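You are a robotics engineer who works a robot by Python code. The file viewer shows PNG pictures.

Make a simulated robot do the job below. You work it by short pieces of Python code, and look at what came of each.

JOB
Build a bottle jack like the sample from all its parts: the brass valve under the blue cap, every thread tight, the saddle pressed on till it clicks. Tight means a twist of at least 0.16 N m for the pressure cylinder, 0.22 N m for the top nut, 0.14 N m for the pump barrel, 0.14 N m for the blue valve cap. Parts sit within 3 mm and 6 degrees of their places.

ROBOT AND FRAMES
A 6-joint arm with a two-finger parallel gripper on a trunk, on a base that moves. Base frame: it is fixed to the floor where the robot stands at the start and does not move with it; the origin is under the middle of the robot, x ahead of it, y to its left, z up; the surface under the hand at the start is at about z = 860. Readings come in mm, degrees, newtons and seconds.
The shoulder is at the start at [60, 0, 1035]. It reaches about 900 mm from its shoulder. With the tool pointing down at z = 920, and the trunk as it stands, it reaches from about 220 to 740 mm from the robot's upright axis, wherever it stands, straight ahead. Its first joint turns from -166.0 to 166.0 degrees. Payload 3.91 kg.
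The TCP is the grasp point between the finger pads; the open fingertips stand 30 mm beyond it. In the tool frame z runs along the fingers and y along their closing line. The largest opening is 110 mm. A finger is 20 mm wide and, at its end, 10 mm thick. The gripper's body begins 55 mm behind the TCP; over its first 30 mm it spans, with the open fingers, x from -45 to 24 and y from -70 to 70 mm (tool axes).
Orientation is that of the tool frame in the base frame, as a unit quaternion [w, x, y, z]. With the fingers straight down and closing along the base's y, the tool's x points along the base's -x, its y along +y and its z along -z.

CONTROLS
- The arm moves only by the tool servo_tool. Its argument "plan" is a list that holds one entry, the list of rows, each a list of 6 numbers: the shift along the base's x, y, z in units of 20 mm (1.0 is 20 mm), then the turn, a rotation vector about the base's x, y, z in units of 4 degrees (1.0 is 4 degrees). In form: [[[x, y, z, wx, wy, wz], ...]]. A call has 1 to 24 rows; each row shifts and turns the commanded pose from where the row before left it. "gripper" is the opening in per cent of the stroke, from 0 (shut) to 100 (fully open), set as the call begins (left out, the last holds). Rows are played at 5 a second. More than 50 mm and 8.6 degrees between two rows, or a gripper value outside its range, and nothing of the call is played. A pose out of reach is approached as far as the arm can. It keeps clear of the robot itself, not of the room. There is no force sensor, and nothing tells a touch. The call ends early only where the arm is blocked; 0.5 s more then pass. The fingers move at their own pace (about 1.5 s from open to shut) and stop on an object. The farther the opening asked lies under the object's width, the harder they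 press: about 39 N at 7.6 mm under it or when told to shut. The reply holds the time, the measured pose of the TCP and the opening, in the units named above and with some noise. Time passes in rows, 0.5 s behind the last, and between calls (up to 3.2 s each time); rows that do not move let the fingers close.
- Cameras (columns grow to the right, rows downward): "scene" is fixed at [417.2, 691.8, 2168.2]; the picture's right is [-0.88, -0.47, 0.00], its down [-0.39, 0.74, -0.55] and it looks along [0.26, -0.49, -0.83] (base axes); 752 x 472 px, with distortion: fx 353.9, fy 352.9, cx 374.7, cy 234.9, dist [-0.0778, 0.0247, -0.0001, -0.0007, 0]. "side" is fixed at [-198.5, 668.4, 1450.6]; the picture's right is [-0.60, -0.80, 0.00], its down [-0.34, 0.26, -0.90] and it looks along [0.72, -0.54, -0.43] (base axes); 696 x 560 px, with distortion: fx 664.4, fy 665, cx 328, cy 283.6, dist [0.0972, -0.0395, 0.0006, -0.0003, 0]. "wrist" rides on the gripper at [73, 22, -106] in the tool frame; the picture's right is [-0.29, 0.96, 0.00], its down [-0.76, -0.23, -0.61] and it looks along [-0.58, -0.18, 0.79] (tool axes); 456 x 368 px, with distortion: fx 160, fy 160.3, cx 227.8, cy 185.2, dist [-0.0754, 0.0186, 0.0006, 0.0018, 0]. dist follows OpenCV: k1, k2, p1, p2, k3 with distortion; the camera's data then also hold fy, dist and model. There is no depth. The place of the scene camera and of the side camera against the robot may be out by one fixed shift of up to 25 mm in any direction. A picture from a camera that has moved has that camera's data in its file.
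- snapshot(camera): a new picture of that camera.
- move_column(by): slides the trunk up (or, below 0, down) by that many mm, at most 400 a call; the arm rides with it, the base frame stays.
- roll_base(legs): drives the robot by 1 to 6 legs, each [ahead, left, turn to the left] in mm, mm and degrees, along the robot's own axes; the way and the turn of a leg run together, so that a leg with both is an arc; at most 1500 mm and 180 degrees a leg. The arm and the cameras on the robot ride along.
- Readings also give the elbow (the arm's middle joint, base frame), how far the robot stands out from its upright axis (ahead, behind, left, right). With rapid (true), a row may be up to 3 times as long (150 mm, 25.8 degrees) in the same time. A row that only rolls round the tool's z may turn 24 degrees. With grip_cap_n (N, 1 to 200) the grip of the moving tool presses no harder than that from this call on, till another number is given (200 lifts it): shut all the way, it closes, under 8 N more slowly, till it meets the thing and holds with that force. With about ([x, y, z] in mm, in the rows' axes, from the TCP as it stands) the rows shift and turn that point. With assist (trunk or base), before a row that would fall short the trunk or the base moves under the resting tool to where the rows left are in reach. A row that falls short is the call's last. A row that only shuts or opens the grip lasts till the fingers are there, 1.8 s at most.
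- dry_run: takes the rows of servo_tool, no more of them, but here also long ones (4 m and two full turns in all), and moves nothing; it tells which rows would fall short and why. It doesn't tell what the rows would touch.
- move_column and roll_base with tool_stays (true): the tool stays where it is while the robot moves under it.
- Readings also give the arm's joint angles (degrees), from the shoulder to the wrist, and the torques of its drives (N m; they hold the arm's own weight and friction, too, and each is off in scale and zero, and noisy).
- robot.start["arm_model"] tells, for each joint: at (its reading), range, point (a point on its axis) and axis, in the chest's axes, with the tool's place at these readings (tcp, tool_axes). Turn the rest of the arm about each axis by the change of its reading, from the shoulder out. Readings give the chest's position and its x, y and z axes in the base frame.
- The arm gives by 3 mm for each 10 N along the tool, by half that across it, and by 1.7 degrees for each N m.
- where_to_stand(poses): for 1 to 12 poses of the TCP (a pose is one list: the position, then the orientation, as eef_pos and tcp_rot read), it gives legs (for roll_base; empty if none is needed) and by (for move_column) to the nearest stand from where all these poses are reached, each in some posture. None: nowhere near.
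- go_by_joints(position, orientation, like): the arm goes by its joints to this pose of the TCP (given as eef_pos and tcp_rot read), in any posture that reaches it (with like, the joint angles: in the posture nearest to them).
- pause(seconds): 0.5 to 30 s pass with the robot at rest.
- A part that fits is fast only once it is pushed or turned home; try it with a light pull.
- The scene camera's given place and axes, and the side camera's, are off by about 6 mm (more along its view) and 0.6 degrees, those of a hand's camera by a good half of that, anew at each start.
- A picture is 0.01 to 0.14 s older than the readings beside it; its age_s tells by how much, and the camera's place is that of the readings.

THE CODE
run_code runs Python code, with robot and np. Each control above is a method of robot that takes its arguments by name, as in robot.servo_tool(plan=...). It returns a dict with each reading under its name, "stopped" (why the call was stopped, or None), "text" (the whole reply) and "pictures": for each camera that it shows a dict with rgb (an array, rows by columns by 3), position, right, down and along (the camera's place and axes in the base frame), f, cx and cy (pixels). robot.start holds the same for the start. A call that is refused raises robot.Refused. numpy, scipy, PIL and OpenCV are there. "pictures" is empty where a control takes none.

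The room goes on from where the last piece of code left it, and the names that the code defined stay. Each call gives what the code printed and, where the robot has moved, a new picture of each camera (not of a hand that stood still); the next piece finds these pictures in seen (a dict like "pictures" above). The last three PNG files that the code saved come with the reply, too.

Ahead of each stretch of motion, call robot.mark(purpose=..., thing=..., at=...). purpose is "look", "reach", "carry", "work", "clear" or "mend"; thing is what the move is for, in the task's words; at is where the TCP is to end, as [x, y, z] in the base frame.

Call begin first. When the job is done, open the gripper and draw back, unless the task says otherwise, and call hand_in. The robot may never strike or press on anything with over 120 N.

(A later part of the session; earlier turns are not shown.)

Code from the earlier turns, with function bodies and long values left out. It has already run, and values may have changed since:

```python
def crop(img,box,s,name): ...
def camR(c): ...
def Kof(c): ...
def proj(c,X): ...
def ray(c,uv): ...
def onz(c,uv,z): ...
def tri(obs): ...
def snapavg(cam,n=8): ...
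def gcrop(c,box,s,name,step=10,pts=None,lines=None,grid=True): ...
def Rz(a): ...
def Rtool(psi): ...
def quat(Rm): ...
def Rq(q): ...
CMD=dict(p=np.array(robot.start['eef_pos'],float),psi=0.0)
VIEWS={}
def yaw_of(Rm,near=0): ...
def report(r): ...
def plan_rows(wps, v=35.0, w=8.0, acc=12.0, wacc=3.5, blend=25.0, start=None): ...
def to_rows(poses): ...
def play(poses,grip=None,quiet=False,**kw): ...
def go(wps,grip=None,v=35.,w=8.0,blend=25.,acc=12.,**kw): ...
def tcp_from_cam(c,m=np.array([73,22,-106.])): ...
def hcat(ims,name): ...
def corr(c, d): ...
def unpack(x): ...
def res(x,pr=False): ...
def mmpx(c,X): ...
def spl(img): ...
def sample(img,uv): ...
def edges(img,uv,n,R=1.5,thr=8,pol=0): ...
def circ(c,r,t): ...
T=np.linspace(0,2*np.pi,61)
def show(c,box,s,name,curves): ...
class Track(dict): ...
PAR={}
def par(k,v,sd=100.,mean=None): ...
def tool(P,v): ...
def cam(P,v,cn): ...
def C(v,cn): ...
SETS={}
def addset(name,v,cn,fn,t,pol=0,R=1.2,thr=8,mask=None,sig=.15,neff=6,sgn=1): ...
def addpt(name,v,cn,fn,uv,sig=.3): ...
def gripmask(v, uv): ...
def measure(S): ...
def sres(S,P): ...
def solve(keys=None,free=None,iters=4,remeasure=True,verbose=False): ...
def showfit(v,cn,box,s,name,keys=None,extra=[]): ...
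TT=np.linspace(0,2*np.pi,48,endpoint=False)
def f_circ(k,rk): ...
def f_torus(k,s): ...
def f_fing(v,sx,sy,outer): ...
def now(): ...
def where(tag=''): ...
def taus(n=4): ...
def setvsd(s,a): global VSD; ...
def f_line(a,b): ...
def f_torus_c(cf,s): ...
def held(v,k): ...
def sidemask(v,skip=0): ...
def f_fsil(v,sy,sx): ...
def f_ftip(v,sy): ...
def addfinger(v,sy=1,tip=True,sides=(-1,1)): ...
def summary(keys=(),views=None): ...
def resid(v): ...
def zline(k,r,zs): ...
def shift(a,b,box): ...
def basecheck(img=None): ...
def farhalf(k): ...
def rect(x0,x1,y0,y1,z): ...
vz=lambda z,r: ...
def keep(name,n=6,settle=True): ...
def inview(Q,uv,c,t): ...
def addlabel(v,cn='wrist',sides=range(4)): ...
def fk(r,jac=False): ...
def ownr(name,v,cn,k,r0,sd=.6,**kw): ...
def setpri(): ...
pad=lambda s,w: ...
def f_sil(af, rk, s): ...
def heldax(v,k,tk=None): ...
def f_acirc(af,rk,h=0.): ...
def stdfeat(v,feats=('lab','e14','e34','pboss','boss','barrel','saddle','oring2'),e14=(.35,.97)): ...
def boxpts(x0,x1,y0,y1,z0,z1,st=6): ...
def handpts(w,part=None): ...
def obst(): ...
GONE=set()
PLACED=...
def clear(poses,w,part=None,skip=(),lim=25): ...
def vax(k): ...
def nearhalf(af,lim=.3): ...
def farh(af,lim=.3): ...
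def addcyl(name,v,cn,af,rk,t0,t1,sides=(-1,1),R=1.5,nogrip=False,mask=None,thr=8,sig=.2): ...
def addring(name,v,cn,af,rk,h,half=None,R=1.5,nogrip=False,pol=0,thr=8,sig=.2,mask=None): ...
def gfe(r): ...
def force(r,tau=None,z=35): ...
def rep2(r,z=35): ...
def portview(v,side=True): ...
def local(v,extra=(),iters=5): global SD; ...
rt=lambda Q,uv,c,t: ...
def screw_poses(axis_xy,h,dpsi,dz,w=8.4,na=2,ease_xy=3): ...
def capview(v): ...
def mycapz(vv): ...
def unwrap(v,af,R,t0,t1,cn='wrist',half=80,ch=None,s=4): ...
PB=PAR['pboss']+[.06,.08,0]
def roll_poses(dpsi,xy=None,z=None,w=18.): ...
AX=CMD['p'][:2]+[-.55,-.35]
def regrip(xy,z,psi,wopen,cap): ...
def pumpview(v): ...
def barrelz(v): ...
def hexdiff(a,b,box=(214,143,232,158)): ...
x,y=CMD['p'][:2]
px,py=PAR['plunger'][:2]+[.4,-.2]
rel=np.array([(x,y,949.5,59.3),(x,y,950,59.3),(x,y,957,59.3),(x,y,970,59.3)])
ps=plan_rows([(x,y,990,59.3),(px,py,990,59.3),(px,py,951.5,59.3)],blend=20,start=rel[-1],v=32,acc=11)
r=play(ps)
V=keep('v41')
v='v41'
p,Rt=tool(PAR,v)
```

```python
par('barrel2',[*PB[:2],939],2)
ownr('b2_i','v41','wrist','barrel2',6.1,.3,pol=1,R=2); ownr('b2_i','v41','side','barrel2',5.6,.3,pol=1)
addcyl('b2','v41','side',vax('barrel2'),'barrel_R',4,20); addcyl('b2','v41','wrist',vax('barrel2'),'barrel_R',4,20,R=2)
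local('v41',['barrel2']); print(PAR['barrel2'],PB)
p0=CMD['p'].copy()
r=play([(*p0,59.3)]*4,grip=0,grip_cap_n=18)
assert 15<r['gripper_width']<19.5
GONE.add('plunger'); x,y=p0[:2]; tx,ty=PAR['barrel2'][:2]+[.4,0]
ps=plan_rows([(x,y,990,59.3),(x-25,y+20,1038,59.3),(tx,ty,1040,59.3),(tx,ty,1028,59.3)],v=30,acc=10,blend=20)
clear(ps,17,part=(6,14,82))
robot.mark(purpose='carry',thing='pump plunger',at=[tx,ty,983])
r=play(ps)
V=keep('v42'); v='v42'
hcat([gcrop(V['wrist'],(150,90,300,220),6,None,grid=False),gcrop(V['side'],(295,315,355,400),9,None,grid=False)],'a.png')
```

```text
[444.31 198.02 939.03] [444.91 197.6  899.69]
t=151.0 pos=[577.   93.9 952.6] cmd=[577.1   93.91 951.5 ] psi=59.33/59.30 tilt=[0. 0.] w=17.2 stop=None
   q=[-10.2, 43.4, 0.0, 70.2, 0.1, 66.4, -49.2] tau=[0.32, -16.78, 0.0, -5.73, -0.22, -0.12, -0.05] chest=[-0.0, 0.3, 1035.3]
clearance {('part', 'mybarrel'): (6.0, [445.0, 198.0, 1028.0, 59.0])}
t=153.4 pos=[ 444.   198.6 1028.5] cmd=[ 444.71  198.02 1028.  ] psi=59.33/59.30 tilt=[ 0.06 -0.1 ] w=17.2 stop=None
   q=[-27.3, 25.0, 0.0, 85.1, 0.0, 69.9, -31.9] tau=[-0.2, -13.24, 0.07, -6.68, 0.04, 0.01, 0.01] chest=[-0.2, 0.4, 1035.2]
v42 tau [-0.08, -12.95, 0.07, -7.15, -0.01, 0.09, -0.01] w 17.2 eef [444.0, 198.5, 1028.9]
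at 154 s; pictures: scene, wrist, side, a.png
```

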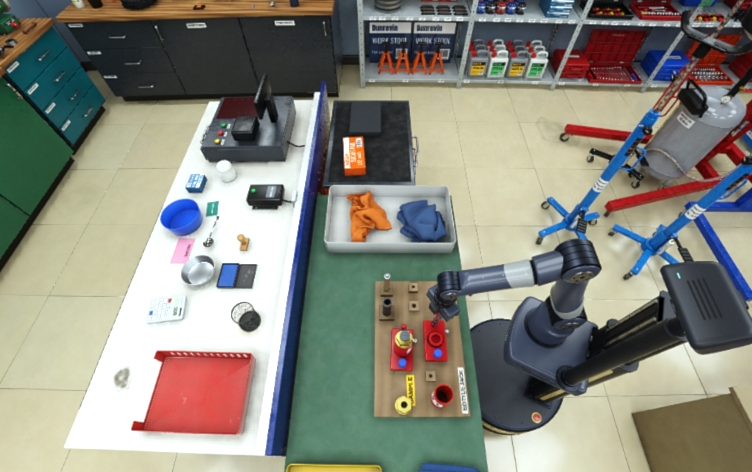

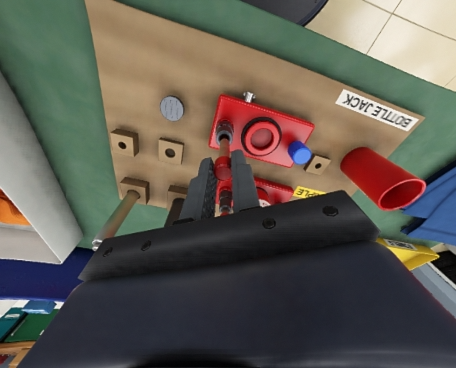

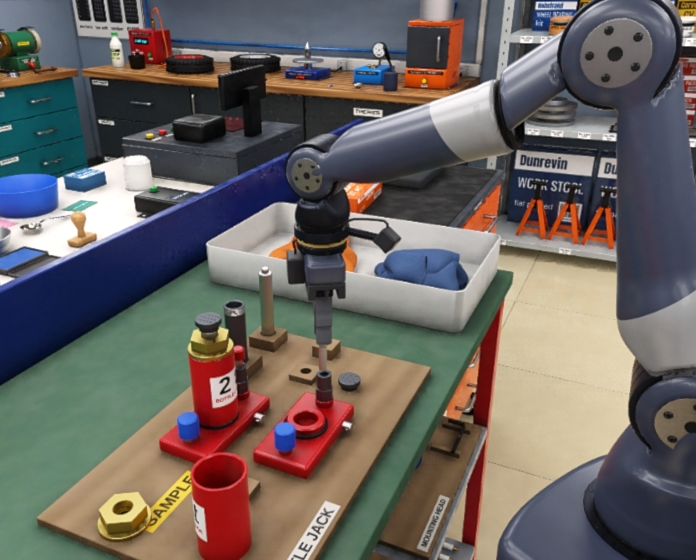

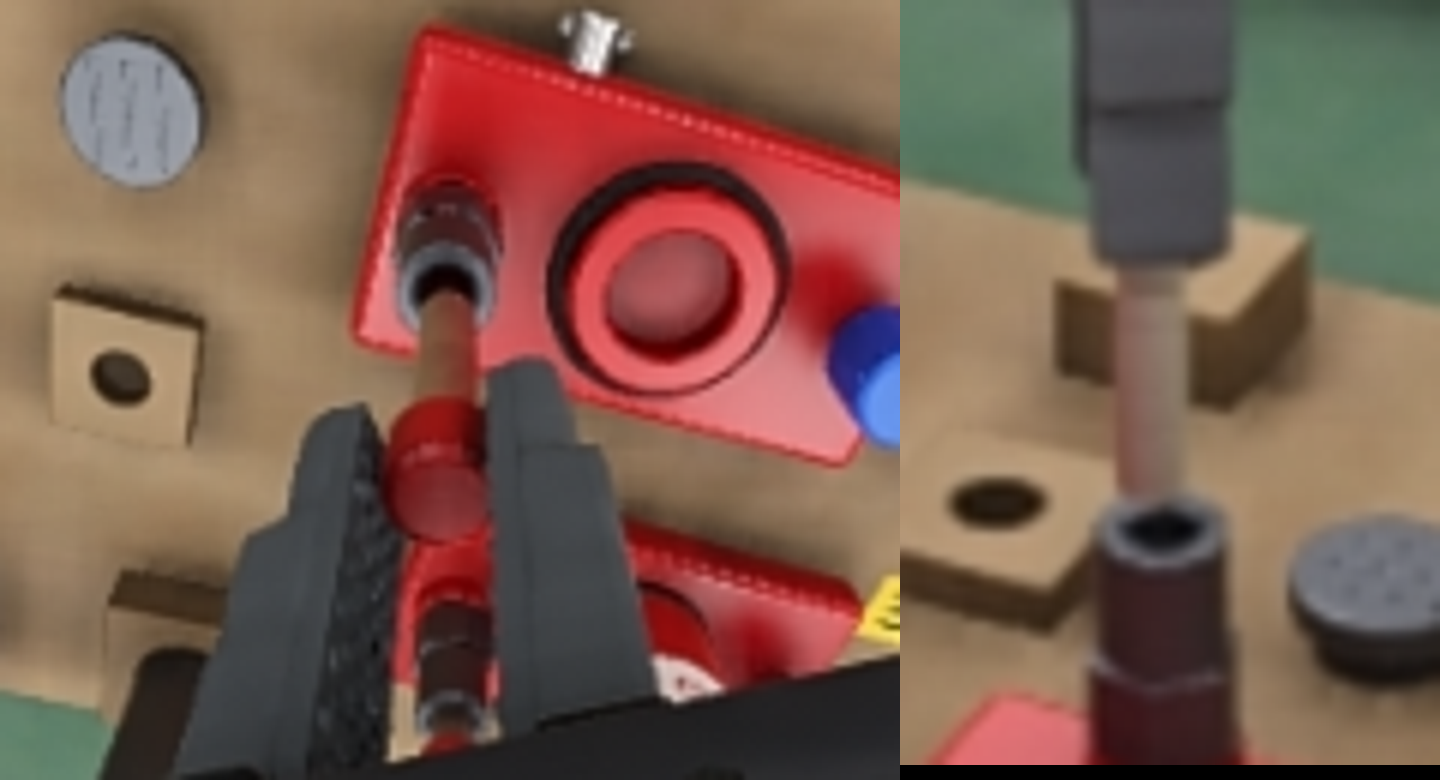

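```python
v='v42'; stdfeat(v,('saddle','lab','e34'))
addset('edge12',v,'wrist',f_line('c1','c2'),np.linspace(.1,.9,30),R=2,mask=inview); addset('edge14',v,'wrist',f_line('c1','c4'),np.linspace(.15,.98,40),R=1.5,mask=inview)
addset('vhole',v,'wrist',f_circ('vhole','vhole_r'),TT,pol=1,R=2); addset('bhole',v,'wrist',f_circ('bhole','bhole_r'),TT,pol=1,R=2); addset('res_i',v,'wrist',f_circ('res','res_ri'),TT,pol=1,R=2,sig=.4)
addfinger(v)
par('h_pl',[.26,0,14.3],[1,.5,.7]); par('t_pl',[0,0],[2,1]); ax=heldax(v,'h_pl','t_pl'); par('pl_r',5.5,.3)
addring('hp_t',v,'wrist',ax,'pl_rt',0.,'far',nogrip=True,mask=lambda Q,uv,c,t:uv[:,0]<229); addring('hp_b',v,'wrist',ax,'pl_rt','pl_H','near',nogrip=True,mask=lambda Q,uv,c,t:uv[:,0]<229)
addcyl('hp',v,'side',ax,'pl_r',28,60,R=2); addcyl('hp',v,'wrist',ax,'pl_r',38,63,R=1.5,nogrip=True)
ownr('b2_i',v,'wrist','barrel2',6.1,.3,pol=1,R=1.5,mask=lambda Q,uv,c,t:uv[:,1]<137.5); ownr('b2_i',v,'side','barrel2',5.6,.3,pol=1)
addcyl('b2',v,'side',vax('barrel2'),'barrel_R',4,20); addcyl('b2',v,'wrist',vax('barrel2'),'barrel_R',1,12,R=1.2)
setpri(); SD=solve([k for k in SETS if k[1] in('v41','v42')],free={'pose_v41','pose_v42','barrel2','h_pl','t_pl','pl_r'}|{k for k in PAR if k.startswith('r_') and ('_v42_' in k or '_v41_' in k)},iters=6)
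summary(['barrel2','h_pl','t_pl','pl_r'],[v]); resid(v)
a,u=ax(PAR); print('tip - bore',a+66.9*u-PAR['barrel2'],'axis',u)
ex=[f_acirc(ax,'pl_r',66.9)(PAR,None,T),circ(PAR['barrel2'],10,T)]
hcat([showfit(v,'wrist',(205,115,245,185),12,None,extra=ex),showfit(v,'side',(305,335,345,400),13,None,extra=ex)],'a.png')
```

```text
barrel2 [444.36 197.91 939.03] [0.09 0.08 0.09]
h_pl [ 0.36  0.14 14.14] [0.31 0.19 0.46]
t_pl [-0.79 -0.1 ] [0.41 0.26]
pl_r [5.43] [0.07]
v42 fit [ 444.63  199.13 1027.78] fit-cmd [-0.08  1.11 -0.22] dpsi 0.04 tilt [ 0.08 -0.05] cam-cmd [-0.54  0.86 -0.44] eef-cmd [-0.71  0.48  0.9 ]
('lab0', 'v42', 'wrist') 12 0.03 0.05 | ('lab1', 'v42', 'wrist') 30 -0.02 0.05 | ('lab2', 'v42', 'wrist') 12 -0.04 0.04 | ('lab3', 'v42', 'wrist') 30 0.03 0.10 | ('edge34', 'v42', 'wrist') 15 -0.04 0.04 | ('saddle', 'v42', 'wrist') 48 0.08 0.34 | ('edge12', 'v42', 'wrist') 30 0.07 0.15 | ('edge14', 'v42', 'wrist') 40 0.08 0.10 | ('vhole', 'v42', 'wrist') 48 0.11 0.13 | ('bhole', 'v42', 'wrist') 48 0.09 0.12 | ('res_i', 'v42', 'wrist') 43 0.02 0.35 | ('fsil1-1', 'v42', 'side') 8 -0.03 0.37 | ('fsil11', 'v42', 'side') 8 -0.05 0.04 | ('ftip1', 'v42', 'side') 8 -0.39 0.20 | ('hp_t', 'v42', 'wrist') 15 -0.04 0.40 | ('hp_b', 'v42', 'wrist') 14 -0.07 0.05 | ('hp_s-1', 'v42', 'side') 11 0.11 0.43 | ('hp_s1', 'v42', 'side') 12 -0.02 0.06 | ('hp_s-1', 'v42', 'wrist') 12 -0.07 0.25 | ('hp_s1', 'v42', 'wrist') 12 0.02 0.15 | ('b2_i', 'v42', 'wrist') 21 -0.07 0.22 | ('b2_i', 'v42', 'side') 48 -0.02 0.14 | ('b2_s-1', 'v42', 'side') 12 -0.11 0.30 | ('b2_s1', 'v42', 'side') 11 0.27 0.17 | ('b2_s-1', 'v42', 'wrist') 12 0.46 0.06 | ('b2_s1', 'v42', 'wrist') 12 -0.34 0.03 | 
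tip - bore [0.64 1.65 7.72] axis [ 0.01  0.01 -1.  ]
at 154 s; pictures: a.png
```

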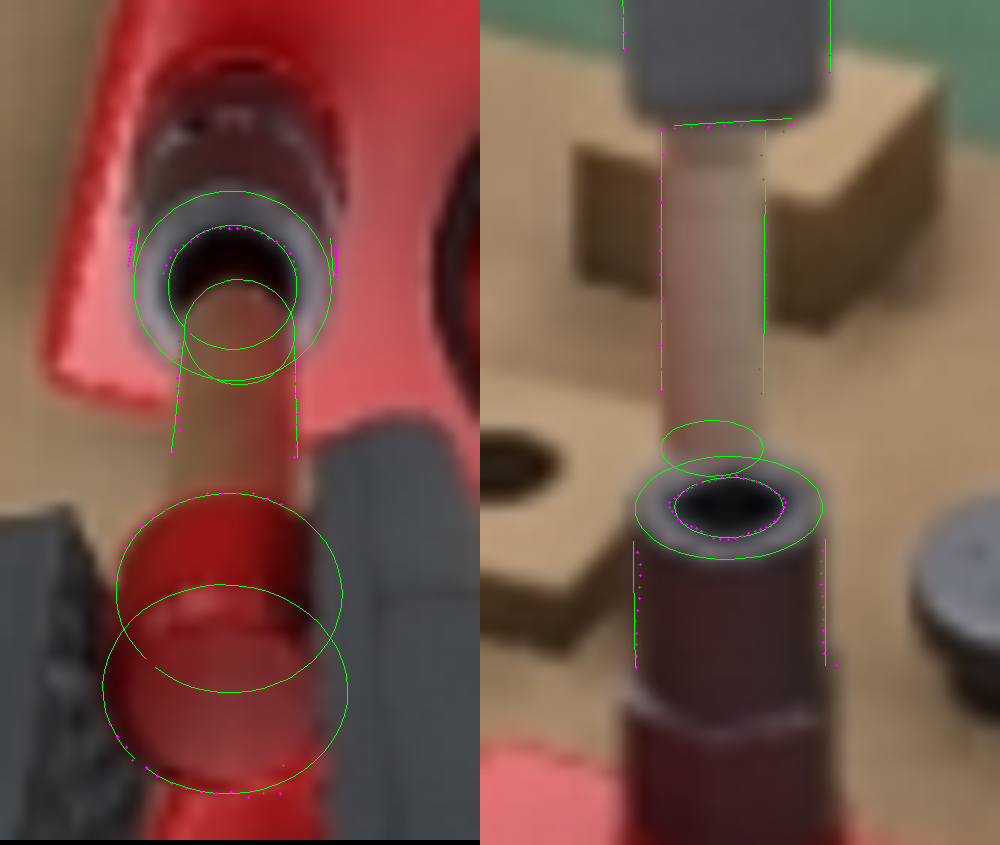

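```python
def plview(v):
    stdfeat(v,('saddle','lab','e34'))
    addset('edge12',v,'wrist',f_line('c1','c2'),np.linspace(.1,.9,30),R=2,mask=inview); addset('edge14',v,'wrist',f_line('c1','c4'),np.linspace(.15,.98,40),R=1.5,mask=inview)
    addset('vhole',v,'wrist',f_circ('vhole','vhole_r'),TT,pol=1,R=2); addset('bhole',v,'wrist',f_circ('bhole','bhole_r'),TT,pol=1,R=2)
    addfinger(v); ax=heldax(v,'h_pl','t_pl')
    addcyl('hp',v,'side',ax,'pl_r',28,55,R=2); ownr('b2_i',v,'wrist','barrel2',6.1,.3,pol=1,R=1.5,mask=lambda Q,uv,c,t:uv[:,1]<proj(c,PAR['barrel2'])[0,1]-1.5)
    local(v); summary([],[v]); a,u=ax(PAR); e=a+66.9*u-PAR['barrel2']; print('tip - bore',e); return e
x,y=CMD['p'][:2]+[-.55,-1.3]
r=go([(x,y,1023.3,59.3)],v=3,acc=2)
V=keep('v43'); e=plview('v43'); v='v43'
ax=heldax(v,'h_pl','t_pl'); ex=[f_acirc(ax,'pl_r',66.9)(PAR,None,T),circ(PAR['barrel2'],10,T)]
hcat([showfit(v,'wrist',(205,115,245,185),11,None,extra=ex),showfit(v,'side',(305,335,345,400),12,None,extra=ex)],'a.png')
```

```text
t=154.7 pos=[ 443.4  197.3 1023.3] cmd=[ 444.16  196.72 1023.3 ] psi=59.33/59.30 tilt=[ 0.06 -0.1 ] w=17.2 stop=None
   q=[-27.1, 25.1, 0.0, 85.8, 0.0, 69.1, -32.2] tau=[0.08, -12.69, 0.03, -6.56, -0.02, -0.01, -0.03] chest=[-0.3, 0.4, 1035.2]
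v43 tau [-0.13, -12.81, -0.19, -6.94, -0.05, 0.04, -0.02] w 17.2 eef [443.5, 197.4, 1023.4]
v43 fit [ 444.18  197.54 1022.84] fit-cmd [ 0.02  0.83 -0.46] dpsi 0.05 tilt [-0.01 -0.16] cam-cmd [-0.3   1.22 -1.26] eef-cmd [-0.66  0.68  0.1 ]
tip - bore [ 0.07 -0.09  2.77]
at 155 s; pictures: scene, wrist, side, a.png
```

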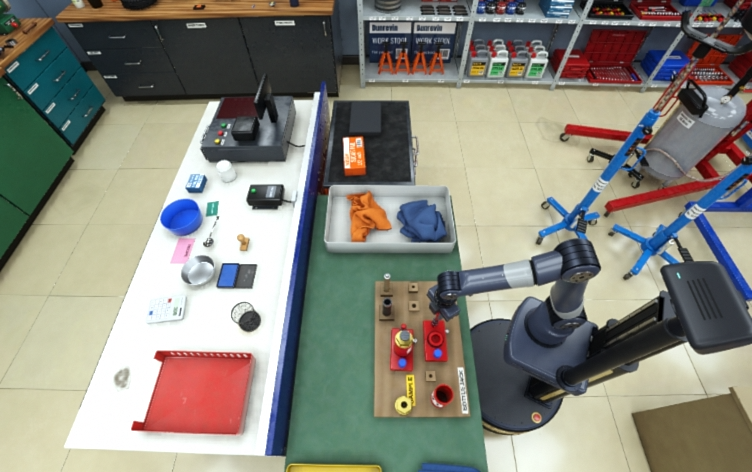

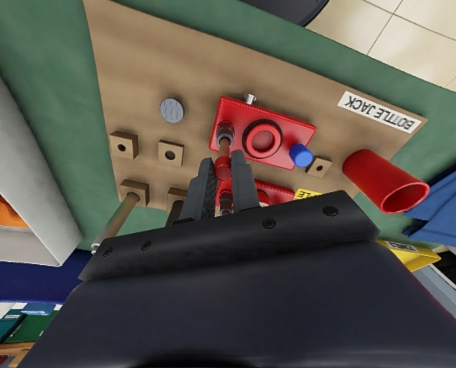

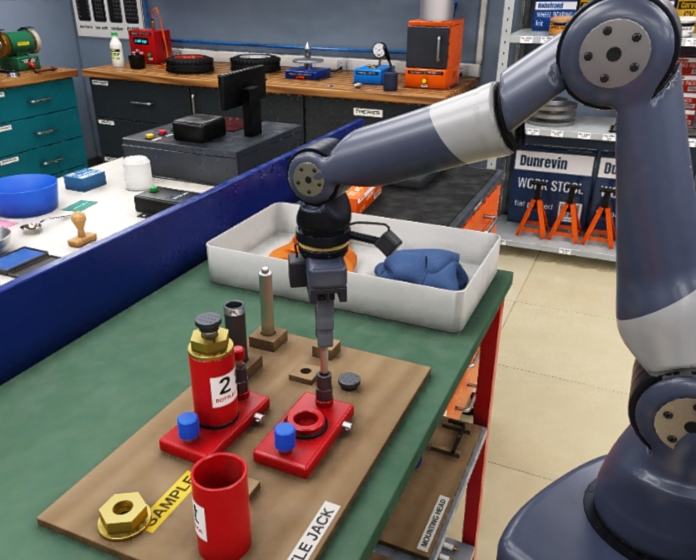

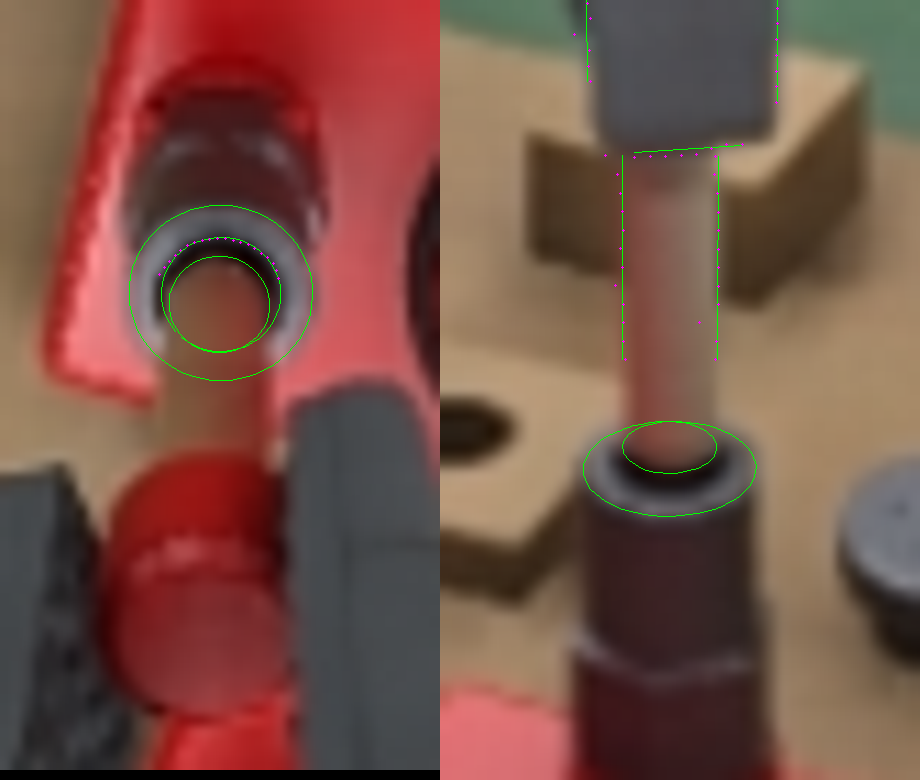

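```python
x,y=CMD['p'][:2]
r=go([(x,y,1016,59.3)],v=4,acc=2); rep2(r,80); p,_=where()
if force(r,z=80)[2]<4:
    r=go([(x+.25,y+.35,983,59.3)],v=8,acc=4); rep2(r,80); where()
V=keep('v44',settle=False)
hcat([gcrop(V['wrist'],(195,115,255,195),9,None,grid=False),gcrop(V['side'],(300,335,350,415),9,None,grid=False)],'a.png')
```

```text
t=156.2 pos=[ 442.4  196.1 1016.7] cmd=[ 444.16  196.72 1016.  ] psi=59.33/59.30 tilt=[0.1  0.06] w=17.2 stop=None
   q=[-27.0, 25.3, 0.0, 86.7, 0.2, 67.7, -32.4] tau=[0.1, -12.83, 0.06, -5.62, -0.45, 0.54, -0.02] chest=[-0.2, 0.6, 1035.2]
   F,Tz [0.83 2.09 0.1  0.  ]
 true [ 442.66  197.35 1015.35] err [-1.5   0.64 -0.65] psi 59.48 tilt [0.13 0.2 ]
t=157.6 pos=[442.3 197.2 982.9] cmd=[444.41 197.07 983.  ] psi=59.33/59.30 tilt=[-0.1  -0.06] w=17.2 stop=None
   q=[-27.2, 28.2, 0.0, 89.2, 0.0, 62.6, -32.1] tau=[-0.69, -13.34, -0.06, -6.02, -0.03, 0.34, 0.01] chest=[-0.2, 0.5, 1035.2]
   F,Tz [ 0.87  0.31 -0.78  0.03]
 true [443.23 196.88 982.35] err [-1.18 -0.19 -0.65] psi 59.42 tilt [-0.03 -0.07]
v44 tau [-0.69, -13.34, -0.06, -6.02, -0.03, 0.34, 0.01] w 17.2 eef [442.3, 197.2, 982.9]
at 158 s; pictures: scene, wrist, side, a.png
```

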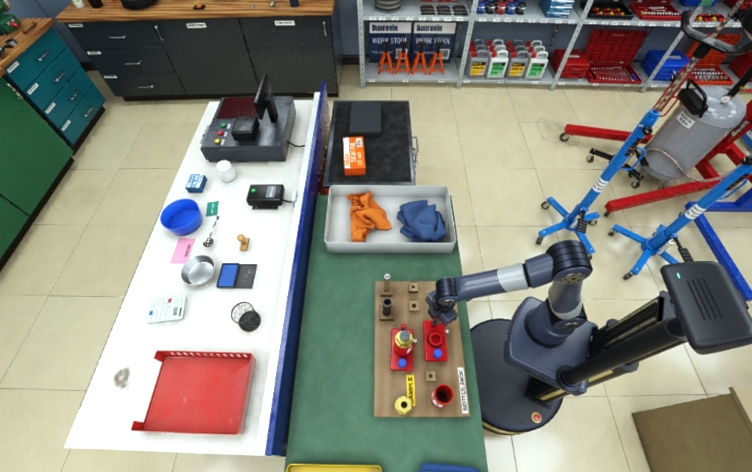

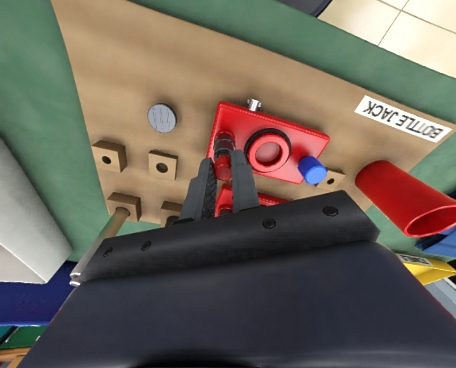

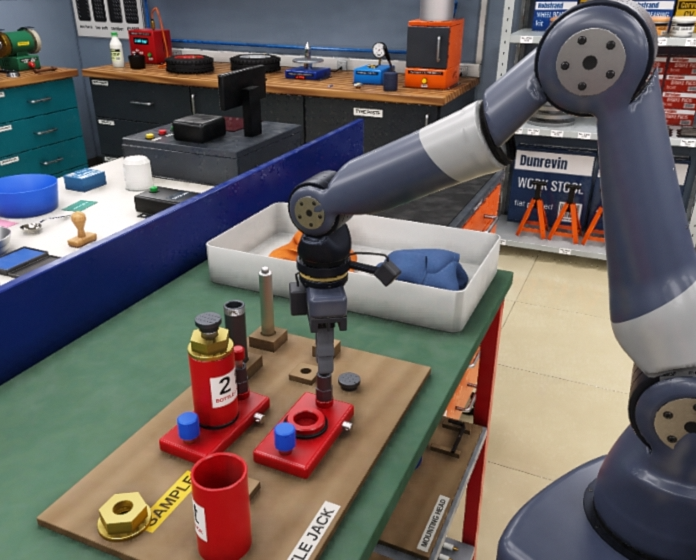

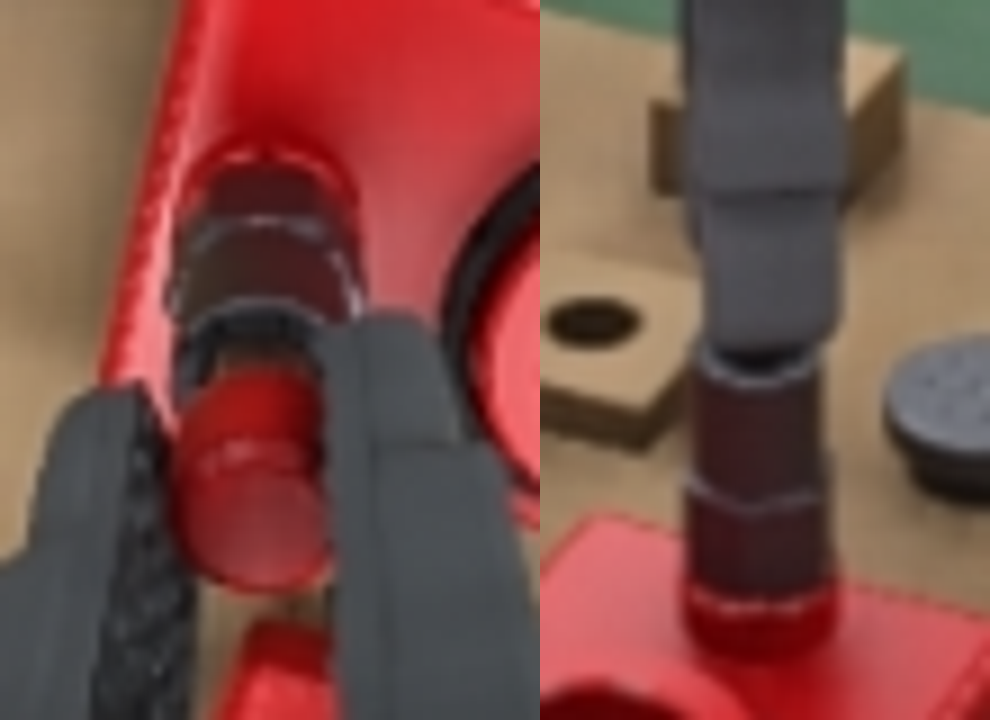

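```python
x,y=CMD['p'][:2]
r=go([(x,y,980.5,59.3)],v=2,acc=2); rep2(r,80); where()
```

```text
t=158.1 pos=[444.1 197.4 981.5] cmd=[444.41 197.07 980.5 ] psi=59.33/59.30 tilt=[ 0.06 -0.1 ] w=17.2 stop=None
   q=[-27.2, 28.3, 0.0, 89.3, -0.1, 62.5, -32.1] tau=[-1.26, -11.62, -0.11, -4.96, 0.3, 0.0, -0.02] chest=[-0.3, 0.3, 1035.3]
   F,Tz [ 0.47 -1.4   4.1  -0.  ]
 true [443.22 197.14 981.83] err [-1.19  0.07  1.33] psi 59.36 tilt [-0.01 -0.12]
at 158 s; pictures: scene, wrist, side
```

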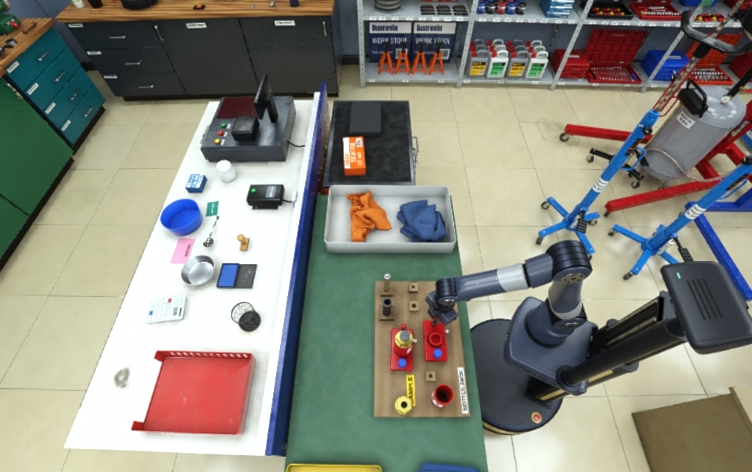

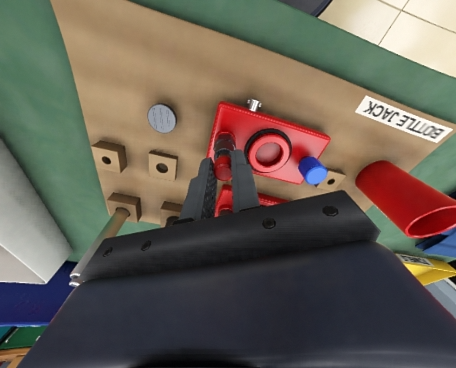

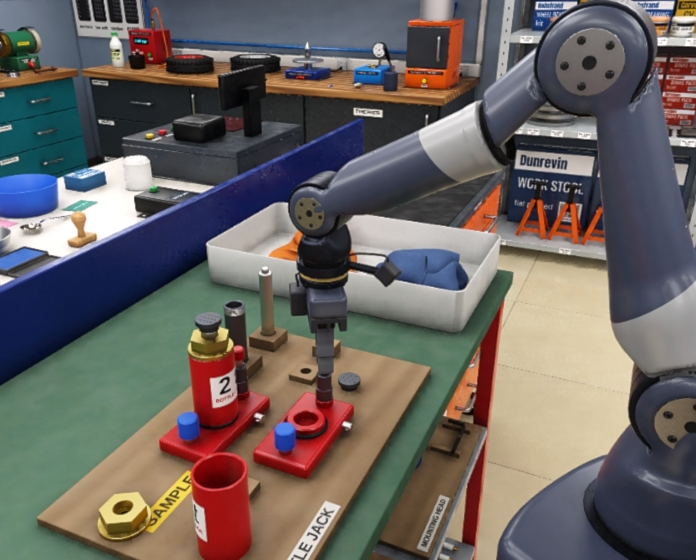

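```python
PLACED['myplunger']=(*PAR['barrel2'][:2],9.5,968.5)
x,y=CMD['p'][:2]; cx,cy=PAR['cyl'][:2]+[.3,-.3]
rel=np.array([(x,y,981.3,59.3),(x,y,982,59.3),(x,y,990,59.3),(x,y,1005,59.3)])
ps=plan_rows([(x+5,y,1025,65),(570,222,1048,165),(cx,cy,1045,191),(cx,cy,1012,191)],blend=25,start=rel[-1],w=15)
clear(np.vstack([rel,ps]),46,skip=('pboss',))
robot.mark(purpose='clear',thing='pump plunger',at=[x,y,1005])
r=play(rel,grip=46,quiet=True)
robot.mark(purpose='reach',thing='pressure cylinder',at=[cx,cy,982.5])
r=play(ps,rapid=True)
V=keep('v45'); c=C('v45','wrist')
gcrop(V['wrist'],(130,70,330,220),6,'a.png',grid=False,lines=[proj(c,circ(PAR['cyl'],r_,T)) for r_ in(12,15.8)])
```

```text
clearance {('fing', 'mybarrel'): (15.5, [444.0, 197.0, 980.0, 59.0]), ('fing', 'myplunger'): (13.1, [444.0, 197.0, 995.0, 59.0]), ('fing', 'cyl'): (7.2, [622.0, 235.0, 1016.0, 191.0])}
t=162.6 pos=[ 621.6  235.9 1011.5] cmd=[ 621.86  234.92 1012.  ] psi=191.14/191.00 tilt=[ 0.01 -0.11] w=45.9 stop=None
   q=[-22.7, 53.5, 0.0, 41.2, -0.1, 85.2, -168.5] tau=[0.08, -21.07, 0.22, -6.88, -0.01, -0.05, 0.03] chest=[1.3, 0.9, 1034.9]
v45 tau [-0.22, -20.93, -0.05, -7.05, 0.0, 0.02, 0.03] w 45.9 eef [621.6, 235.9, 1011.6]
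at 163 s; pictures: scene, wrist, side, a.png
```

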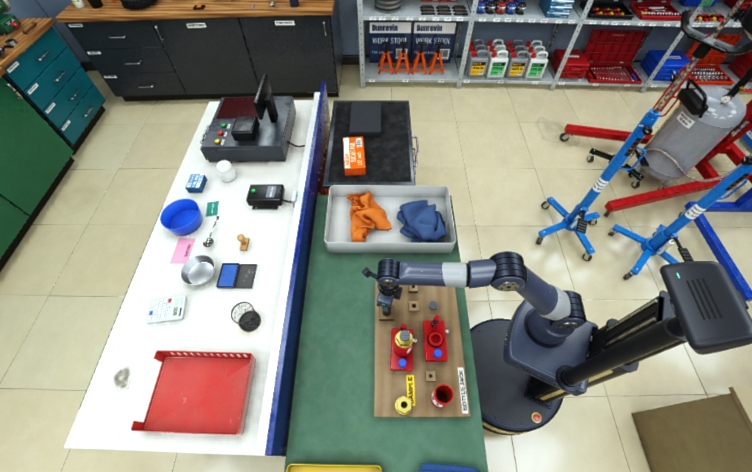

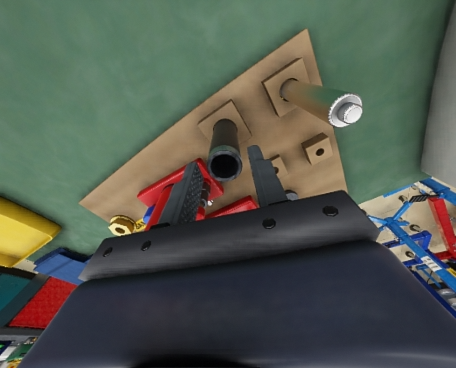

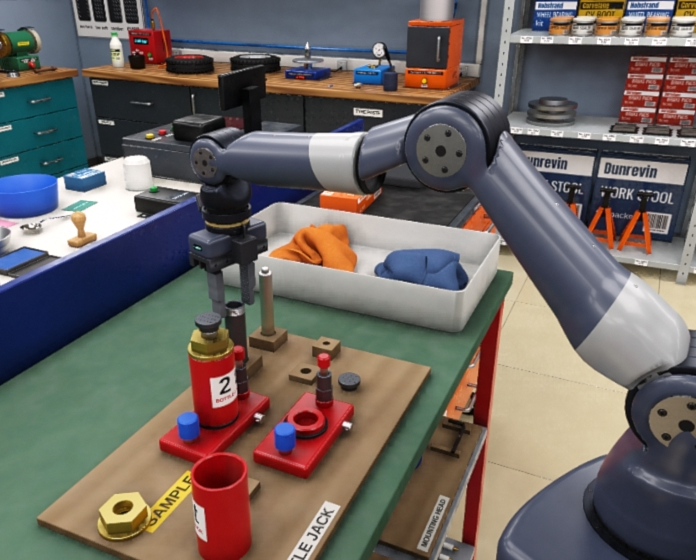

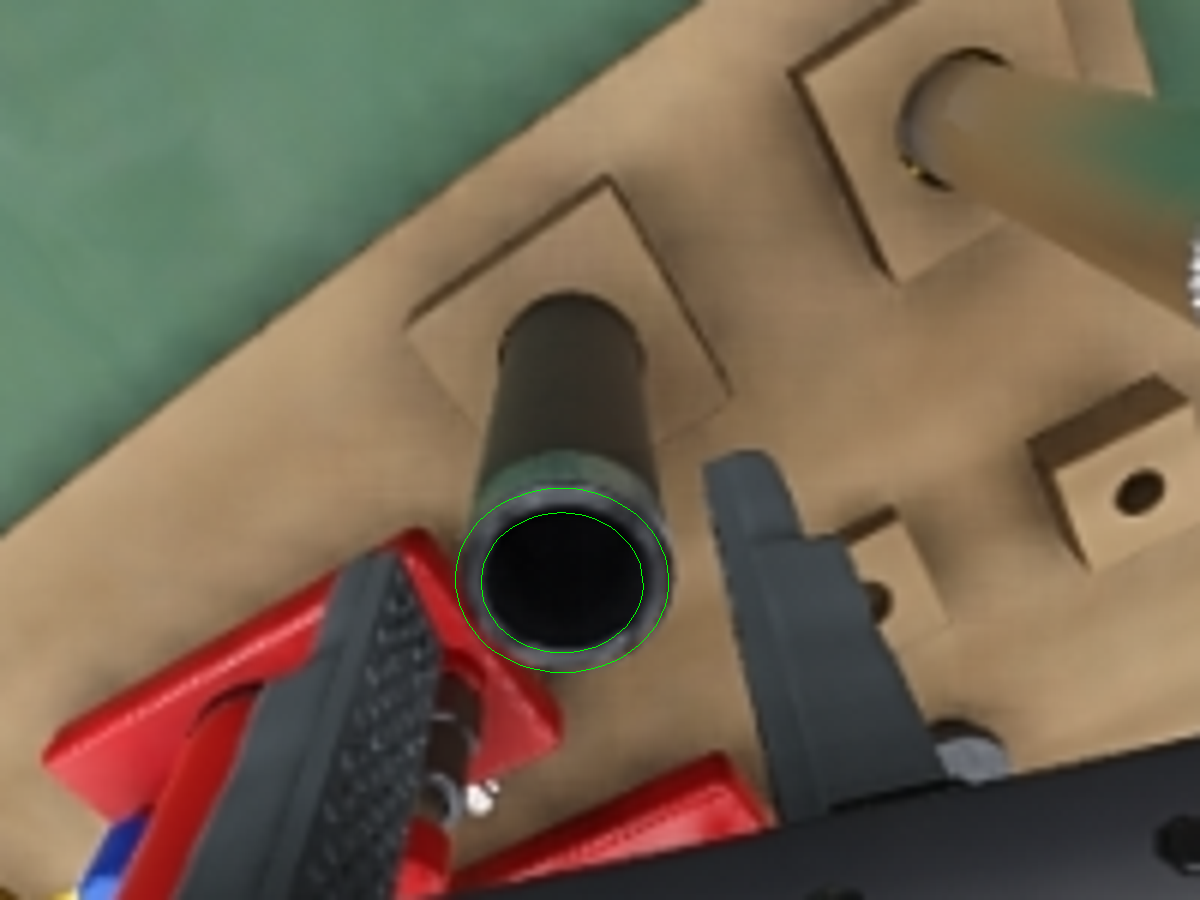

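```python
v='v45'; tool(PAR,v)
ownr('cyl_i',v,'wrist','cyl',12.4,.4,pol=1,R=2)['nogrip']=True
addcyl('cyl',v,'wrist',vax('cyl'),'cyl_R',20,90,R=2,sig=.25,nogrip=True)
addset('edge12',v,'wrist',f_line('c1','c2'),np.r_[np.linspace(.05,.6,20),np.linspace(.85,.98,10)],R=1.5,mask=inview); addset('edge23',v,'wrist',f_line('c3','c2'),np.linspace(.03,.98,50),R=1.5,mask=inview)
addset('nut_i',v,'wrist',f_circ('nut','nut_ri'),TT,pol=1,R=1.5,sig=.3); addfinger(v,sy=-1,sides=(-1,1),tip=False)
par('ram_R',10.3,.3); par('peg_r',5,.5); par('ram_sh',8,2); par('ram_rs',10,.5)
for vv,cn,t0,t1 in(('v45','wrist',14,70),('v35','wrist',14,110),('v39','wrist',14,110),('v0','side',14,100)): addcyl('ram',vv,cn,vax('ram'),'ram_R',t0,t1,R=2.5,sig=.25,nogrip=(vv!='v45'))
setpri(); SD=solve([k for k in SETS if k[1]==v or k[0][:3] in('ram','cyl')],free={'pose_v45','cyl','cyl_R','ram','ram_R','r_cyl_i_v45_wrist'},iters=6)
summary(['cyl','cyl_R','ram','ram_R'],[v]); resid(v)
p,Rt=tool(PAR,v); print('cyl in tool',Rt.T@(PAR['cyl']-p),PAR['cyl']-p)
rm=[circ(PAR['ram'],5,T),circ(PAR['ram']-[0,0,8],5,T),circ(PAR['ram']-[0,0,8],10.3,T)]
showfit(v,'wrist',(190,60,380,195),7,'a.png',extra=rm)
hcat([showfit('v39','wrist',(10,190,130,330),6,None,extra=rm),showfit('v0','side',(250,260,285,345),10,None,extra=rm),gcrop(V['side'],(225,335,345,415),6,None,grid=False,lines=[proj(C(v,'side'),circ(np.r_[PAR[k][:2],968],8.7,T)) for k in('barrel2','s_barrel')])],'b.png')
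```

```text
cyl [621.56 235.21 987.01] [0.04 0.07 0.1 ]
cyl_R [15.81] [0.04]
ram [ 661.75  152.28 1011.19] [0.17 0.12 0.6 ]
ram_R [11.44] [0.09]
v45 fit [ 621.73  235.61 1011.53] fit-cmd [-0.13  0.69 -0.47] dpsi 0.34 tilt [0.1 0. ] cam-cmd [-0.21  0.02 -1.47] eef-cmd [-0.26  0.98 -0.4 ]
('cyl_i', 'v45', 'wrist') 48 -0.05 0.31 | ('cyl_s-1', 'v45', 'wrist') 12 0.34 0.29 | ('cyl_s1', 'v45', 'wrist') 12 0.16 0.39 | ('edge12', 'v45', 'wrist') 25 -0.06 0.19 | ('edge23', 'v45', 'wrist') 50 -0.05 0.15 | ('nut_i', 'v45', 'wrist') 11 -0.01 0.12 | ('fsil-1-1', 'v45', 'side') 8 -0.22 0.16 | ('fsil-11', 'v45', 'side') 8 0.03 0.38 | ('ram_s-1', 'v45', 'wrist') 1 [0.44] | ('ram_s1', 'v45', 'wrist') 3 [-0.78 -0.57  1.66] | 
cyl in tool [-0.28  0.35 24.52] [ -0.16  -0.4  -24.52]
at 163 s; pictures: a.png, b.png
```

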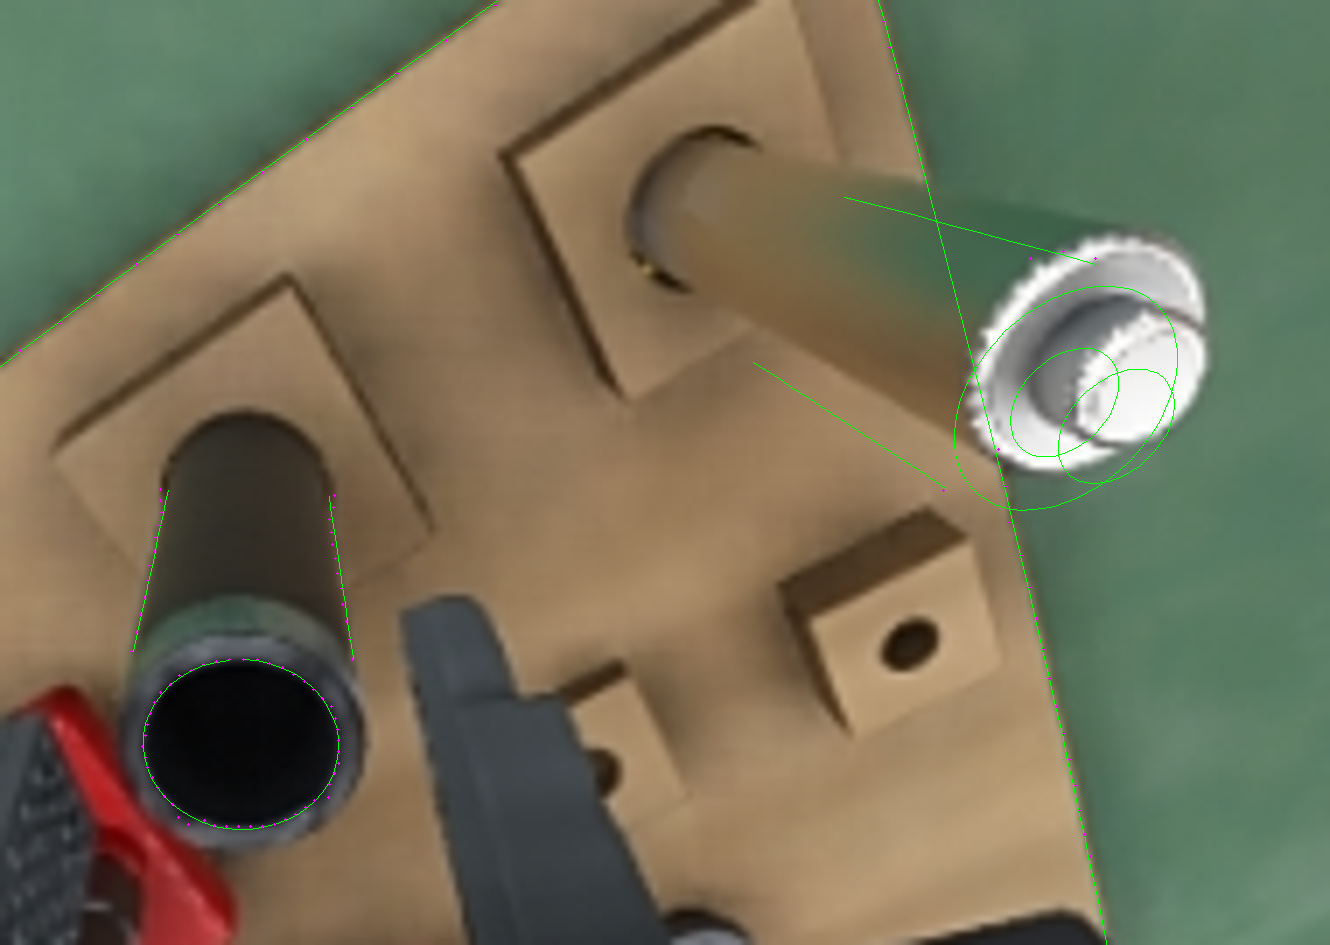

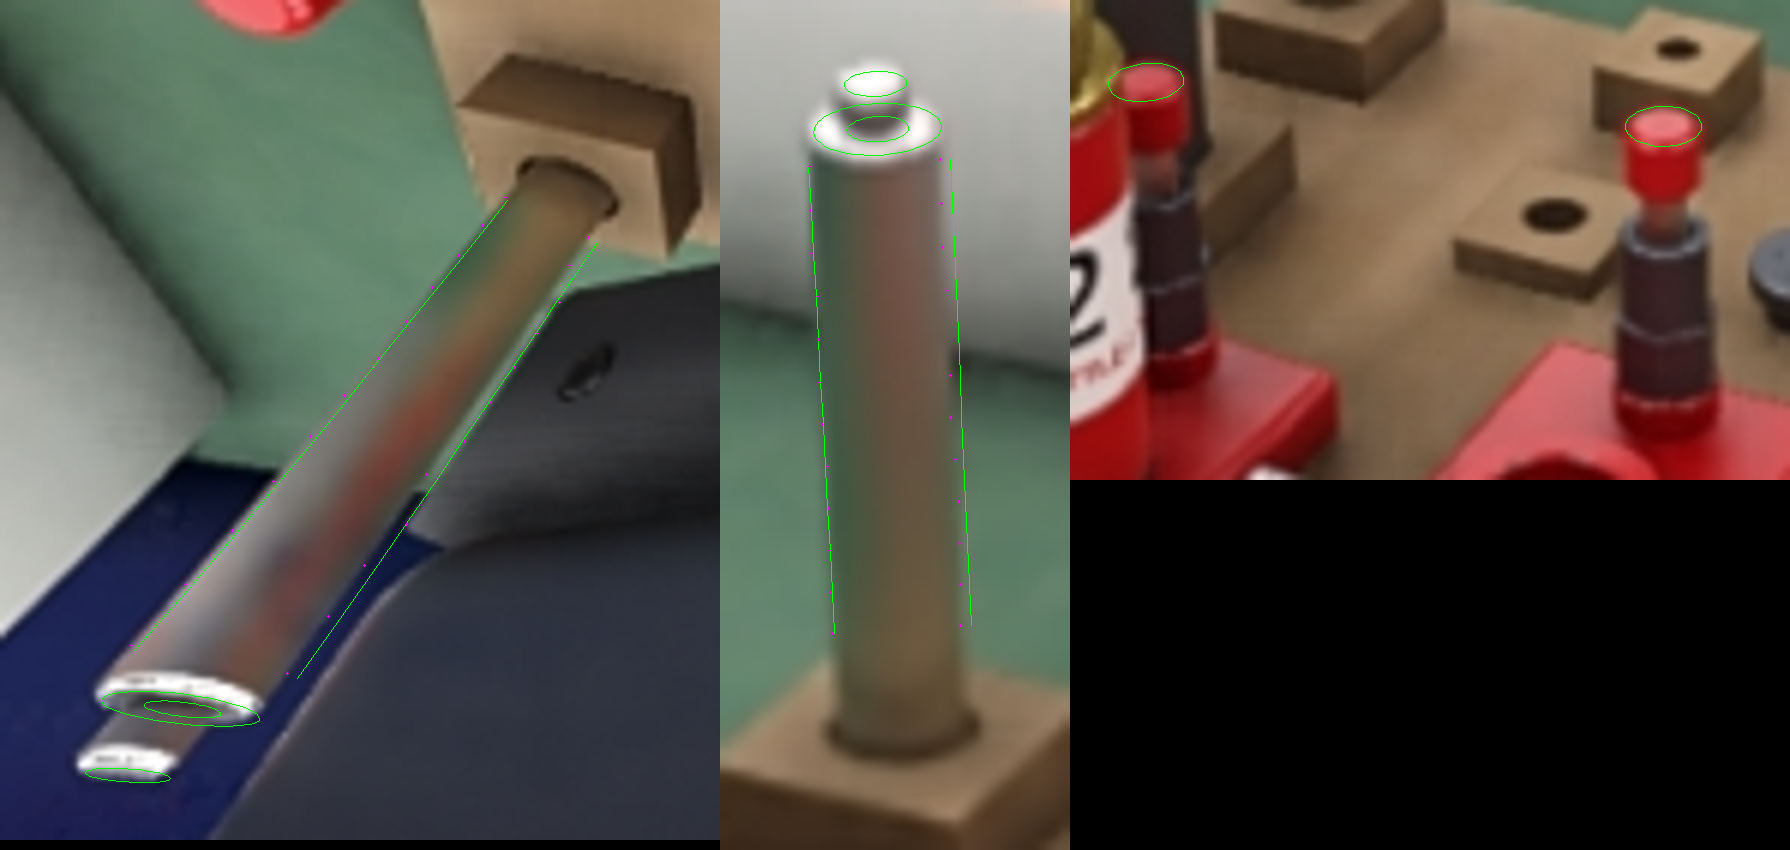

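```python
x,y=CMD['p'][:2]+[-.1,-.25]
r=go([(x,y,982.5,191)],v=16,acc=6,grip=40)
r=play([(x,y,982.5,191)]*3,grip=0,grip_cap_n=24)
V=keep('v46',settle=False)
assert 29<r['gripper_width']<34
GONE.add('cyl'); BO=PAR['boss']+[.25,.35,0]; tx,ty=BO[:2]+[.5,-.2]
ps=plan_rows([(x,y,1040,191),(530,228,1042,197),(tx,ty,1042,203),(tx,ty,1023,203)],v=30,acc=10,blend=22)
clear(ps,32,part=(16,-5,113))
robot.mark(purpose='carry',thing='pressure cylinder',at=[tx,ty,1008])
r=play(ps)
V=keep('v47'); v='v47'
hcat([gcrop(V['wrist'],(150,70,300,220),6,None,grid=False),gcrop(V['side'],(270,305,345,445),6,None,grid=False)],'a.png')
```

```text
t=164.9 pos=[621.5 235.4 983.2] cmd=[621.76 234.67 982.5 ] psi=191.14/191.00 tilt=[-0.09 -0.24] w=40.4 stop=None
   q=[-22.7, 54.7, 0.0, 43.9, -0.2, 81.6, -168.4] tau=[0.18, -20.27, 0.17, -7.46, 0.0, 0.09, -0.02] chest=[1.3, 1.0, 1034.8]
t=166.1 pos=[621.  235.2 983.1] cmd=[621.76 234.67 982.5 ] psi=191.25/191.00 tilt=[-0.1  -0.13] w=30.7 stop=None
   q=[-22.7, 54.5, 0.0, 44.3, 0.0, 81.2, -168.5] tau=[0.39, -20.59, -0.17, -7.68, -0.29, -0.12, -0.06] chest=[1.2, 1.0, 1034.8]
v46 tau [0.39, -20.59, -0.17, -7.68, -0.29, -0.12, -0.06] w 30.7 eef [621.0, 235.2, 983.1]
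clearance {('part', 's_plunger'): (24.0, [532.0, 230.0, 1042.0, 197.0]), ('part', 'mybarrel'): (17.8, [454.0, 242.0, 1042.0, 201.0]), ('part', 'myplunger'): (19.6, [454.0, 242.0, 1042.0, 201.0]), ('part', 'boss'): (8.0, [419.0, 248.0, 1023.0, 203.0]), ('part', 'oring'): (14.0, [419.0, 248.0, 1023.0, 203.0])}
t=168.7 pos=[ 416.9  249.1 1022.6] cmd=[ 418.83  248.43 1023.  ] psi=203.07/203.00 tilt=[-0.14  0.09] w=30.7 stop=None
   q=[-34.7, 25.6, 0.0, 85.1, 0.2, 69.3, -168.6] tau=[-0.1, -14.37, 0.03, -7.48, 0.02, 0.02, -0.02] chest=[0.9, 1.0, 1034.8]
v47 tau [0.15, -14.3, 0.3, -7.39, -0.03, 0.05, -0.04] w 30.7 eef [417.1, 249.0, 1022.9]
at 169 s; pictures: scene, wrist, side, a.png
```

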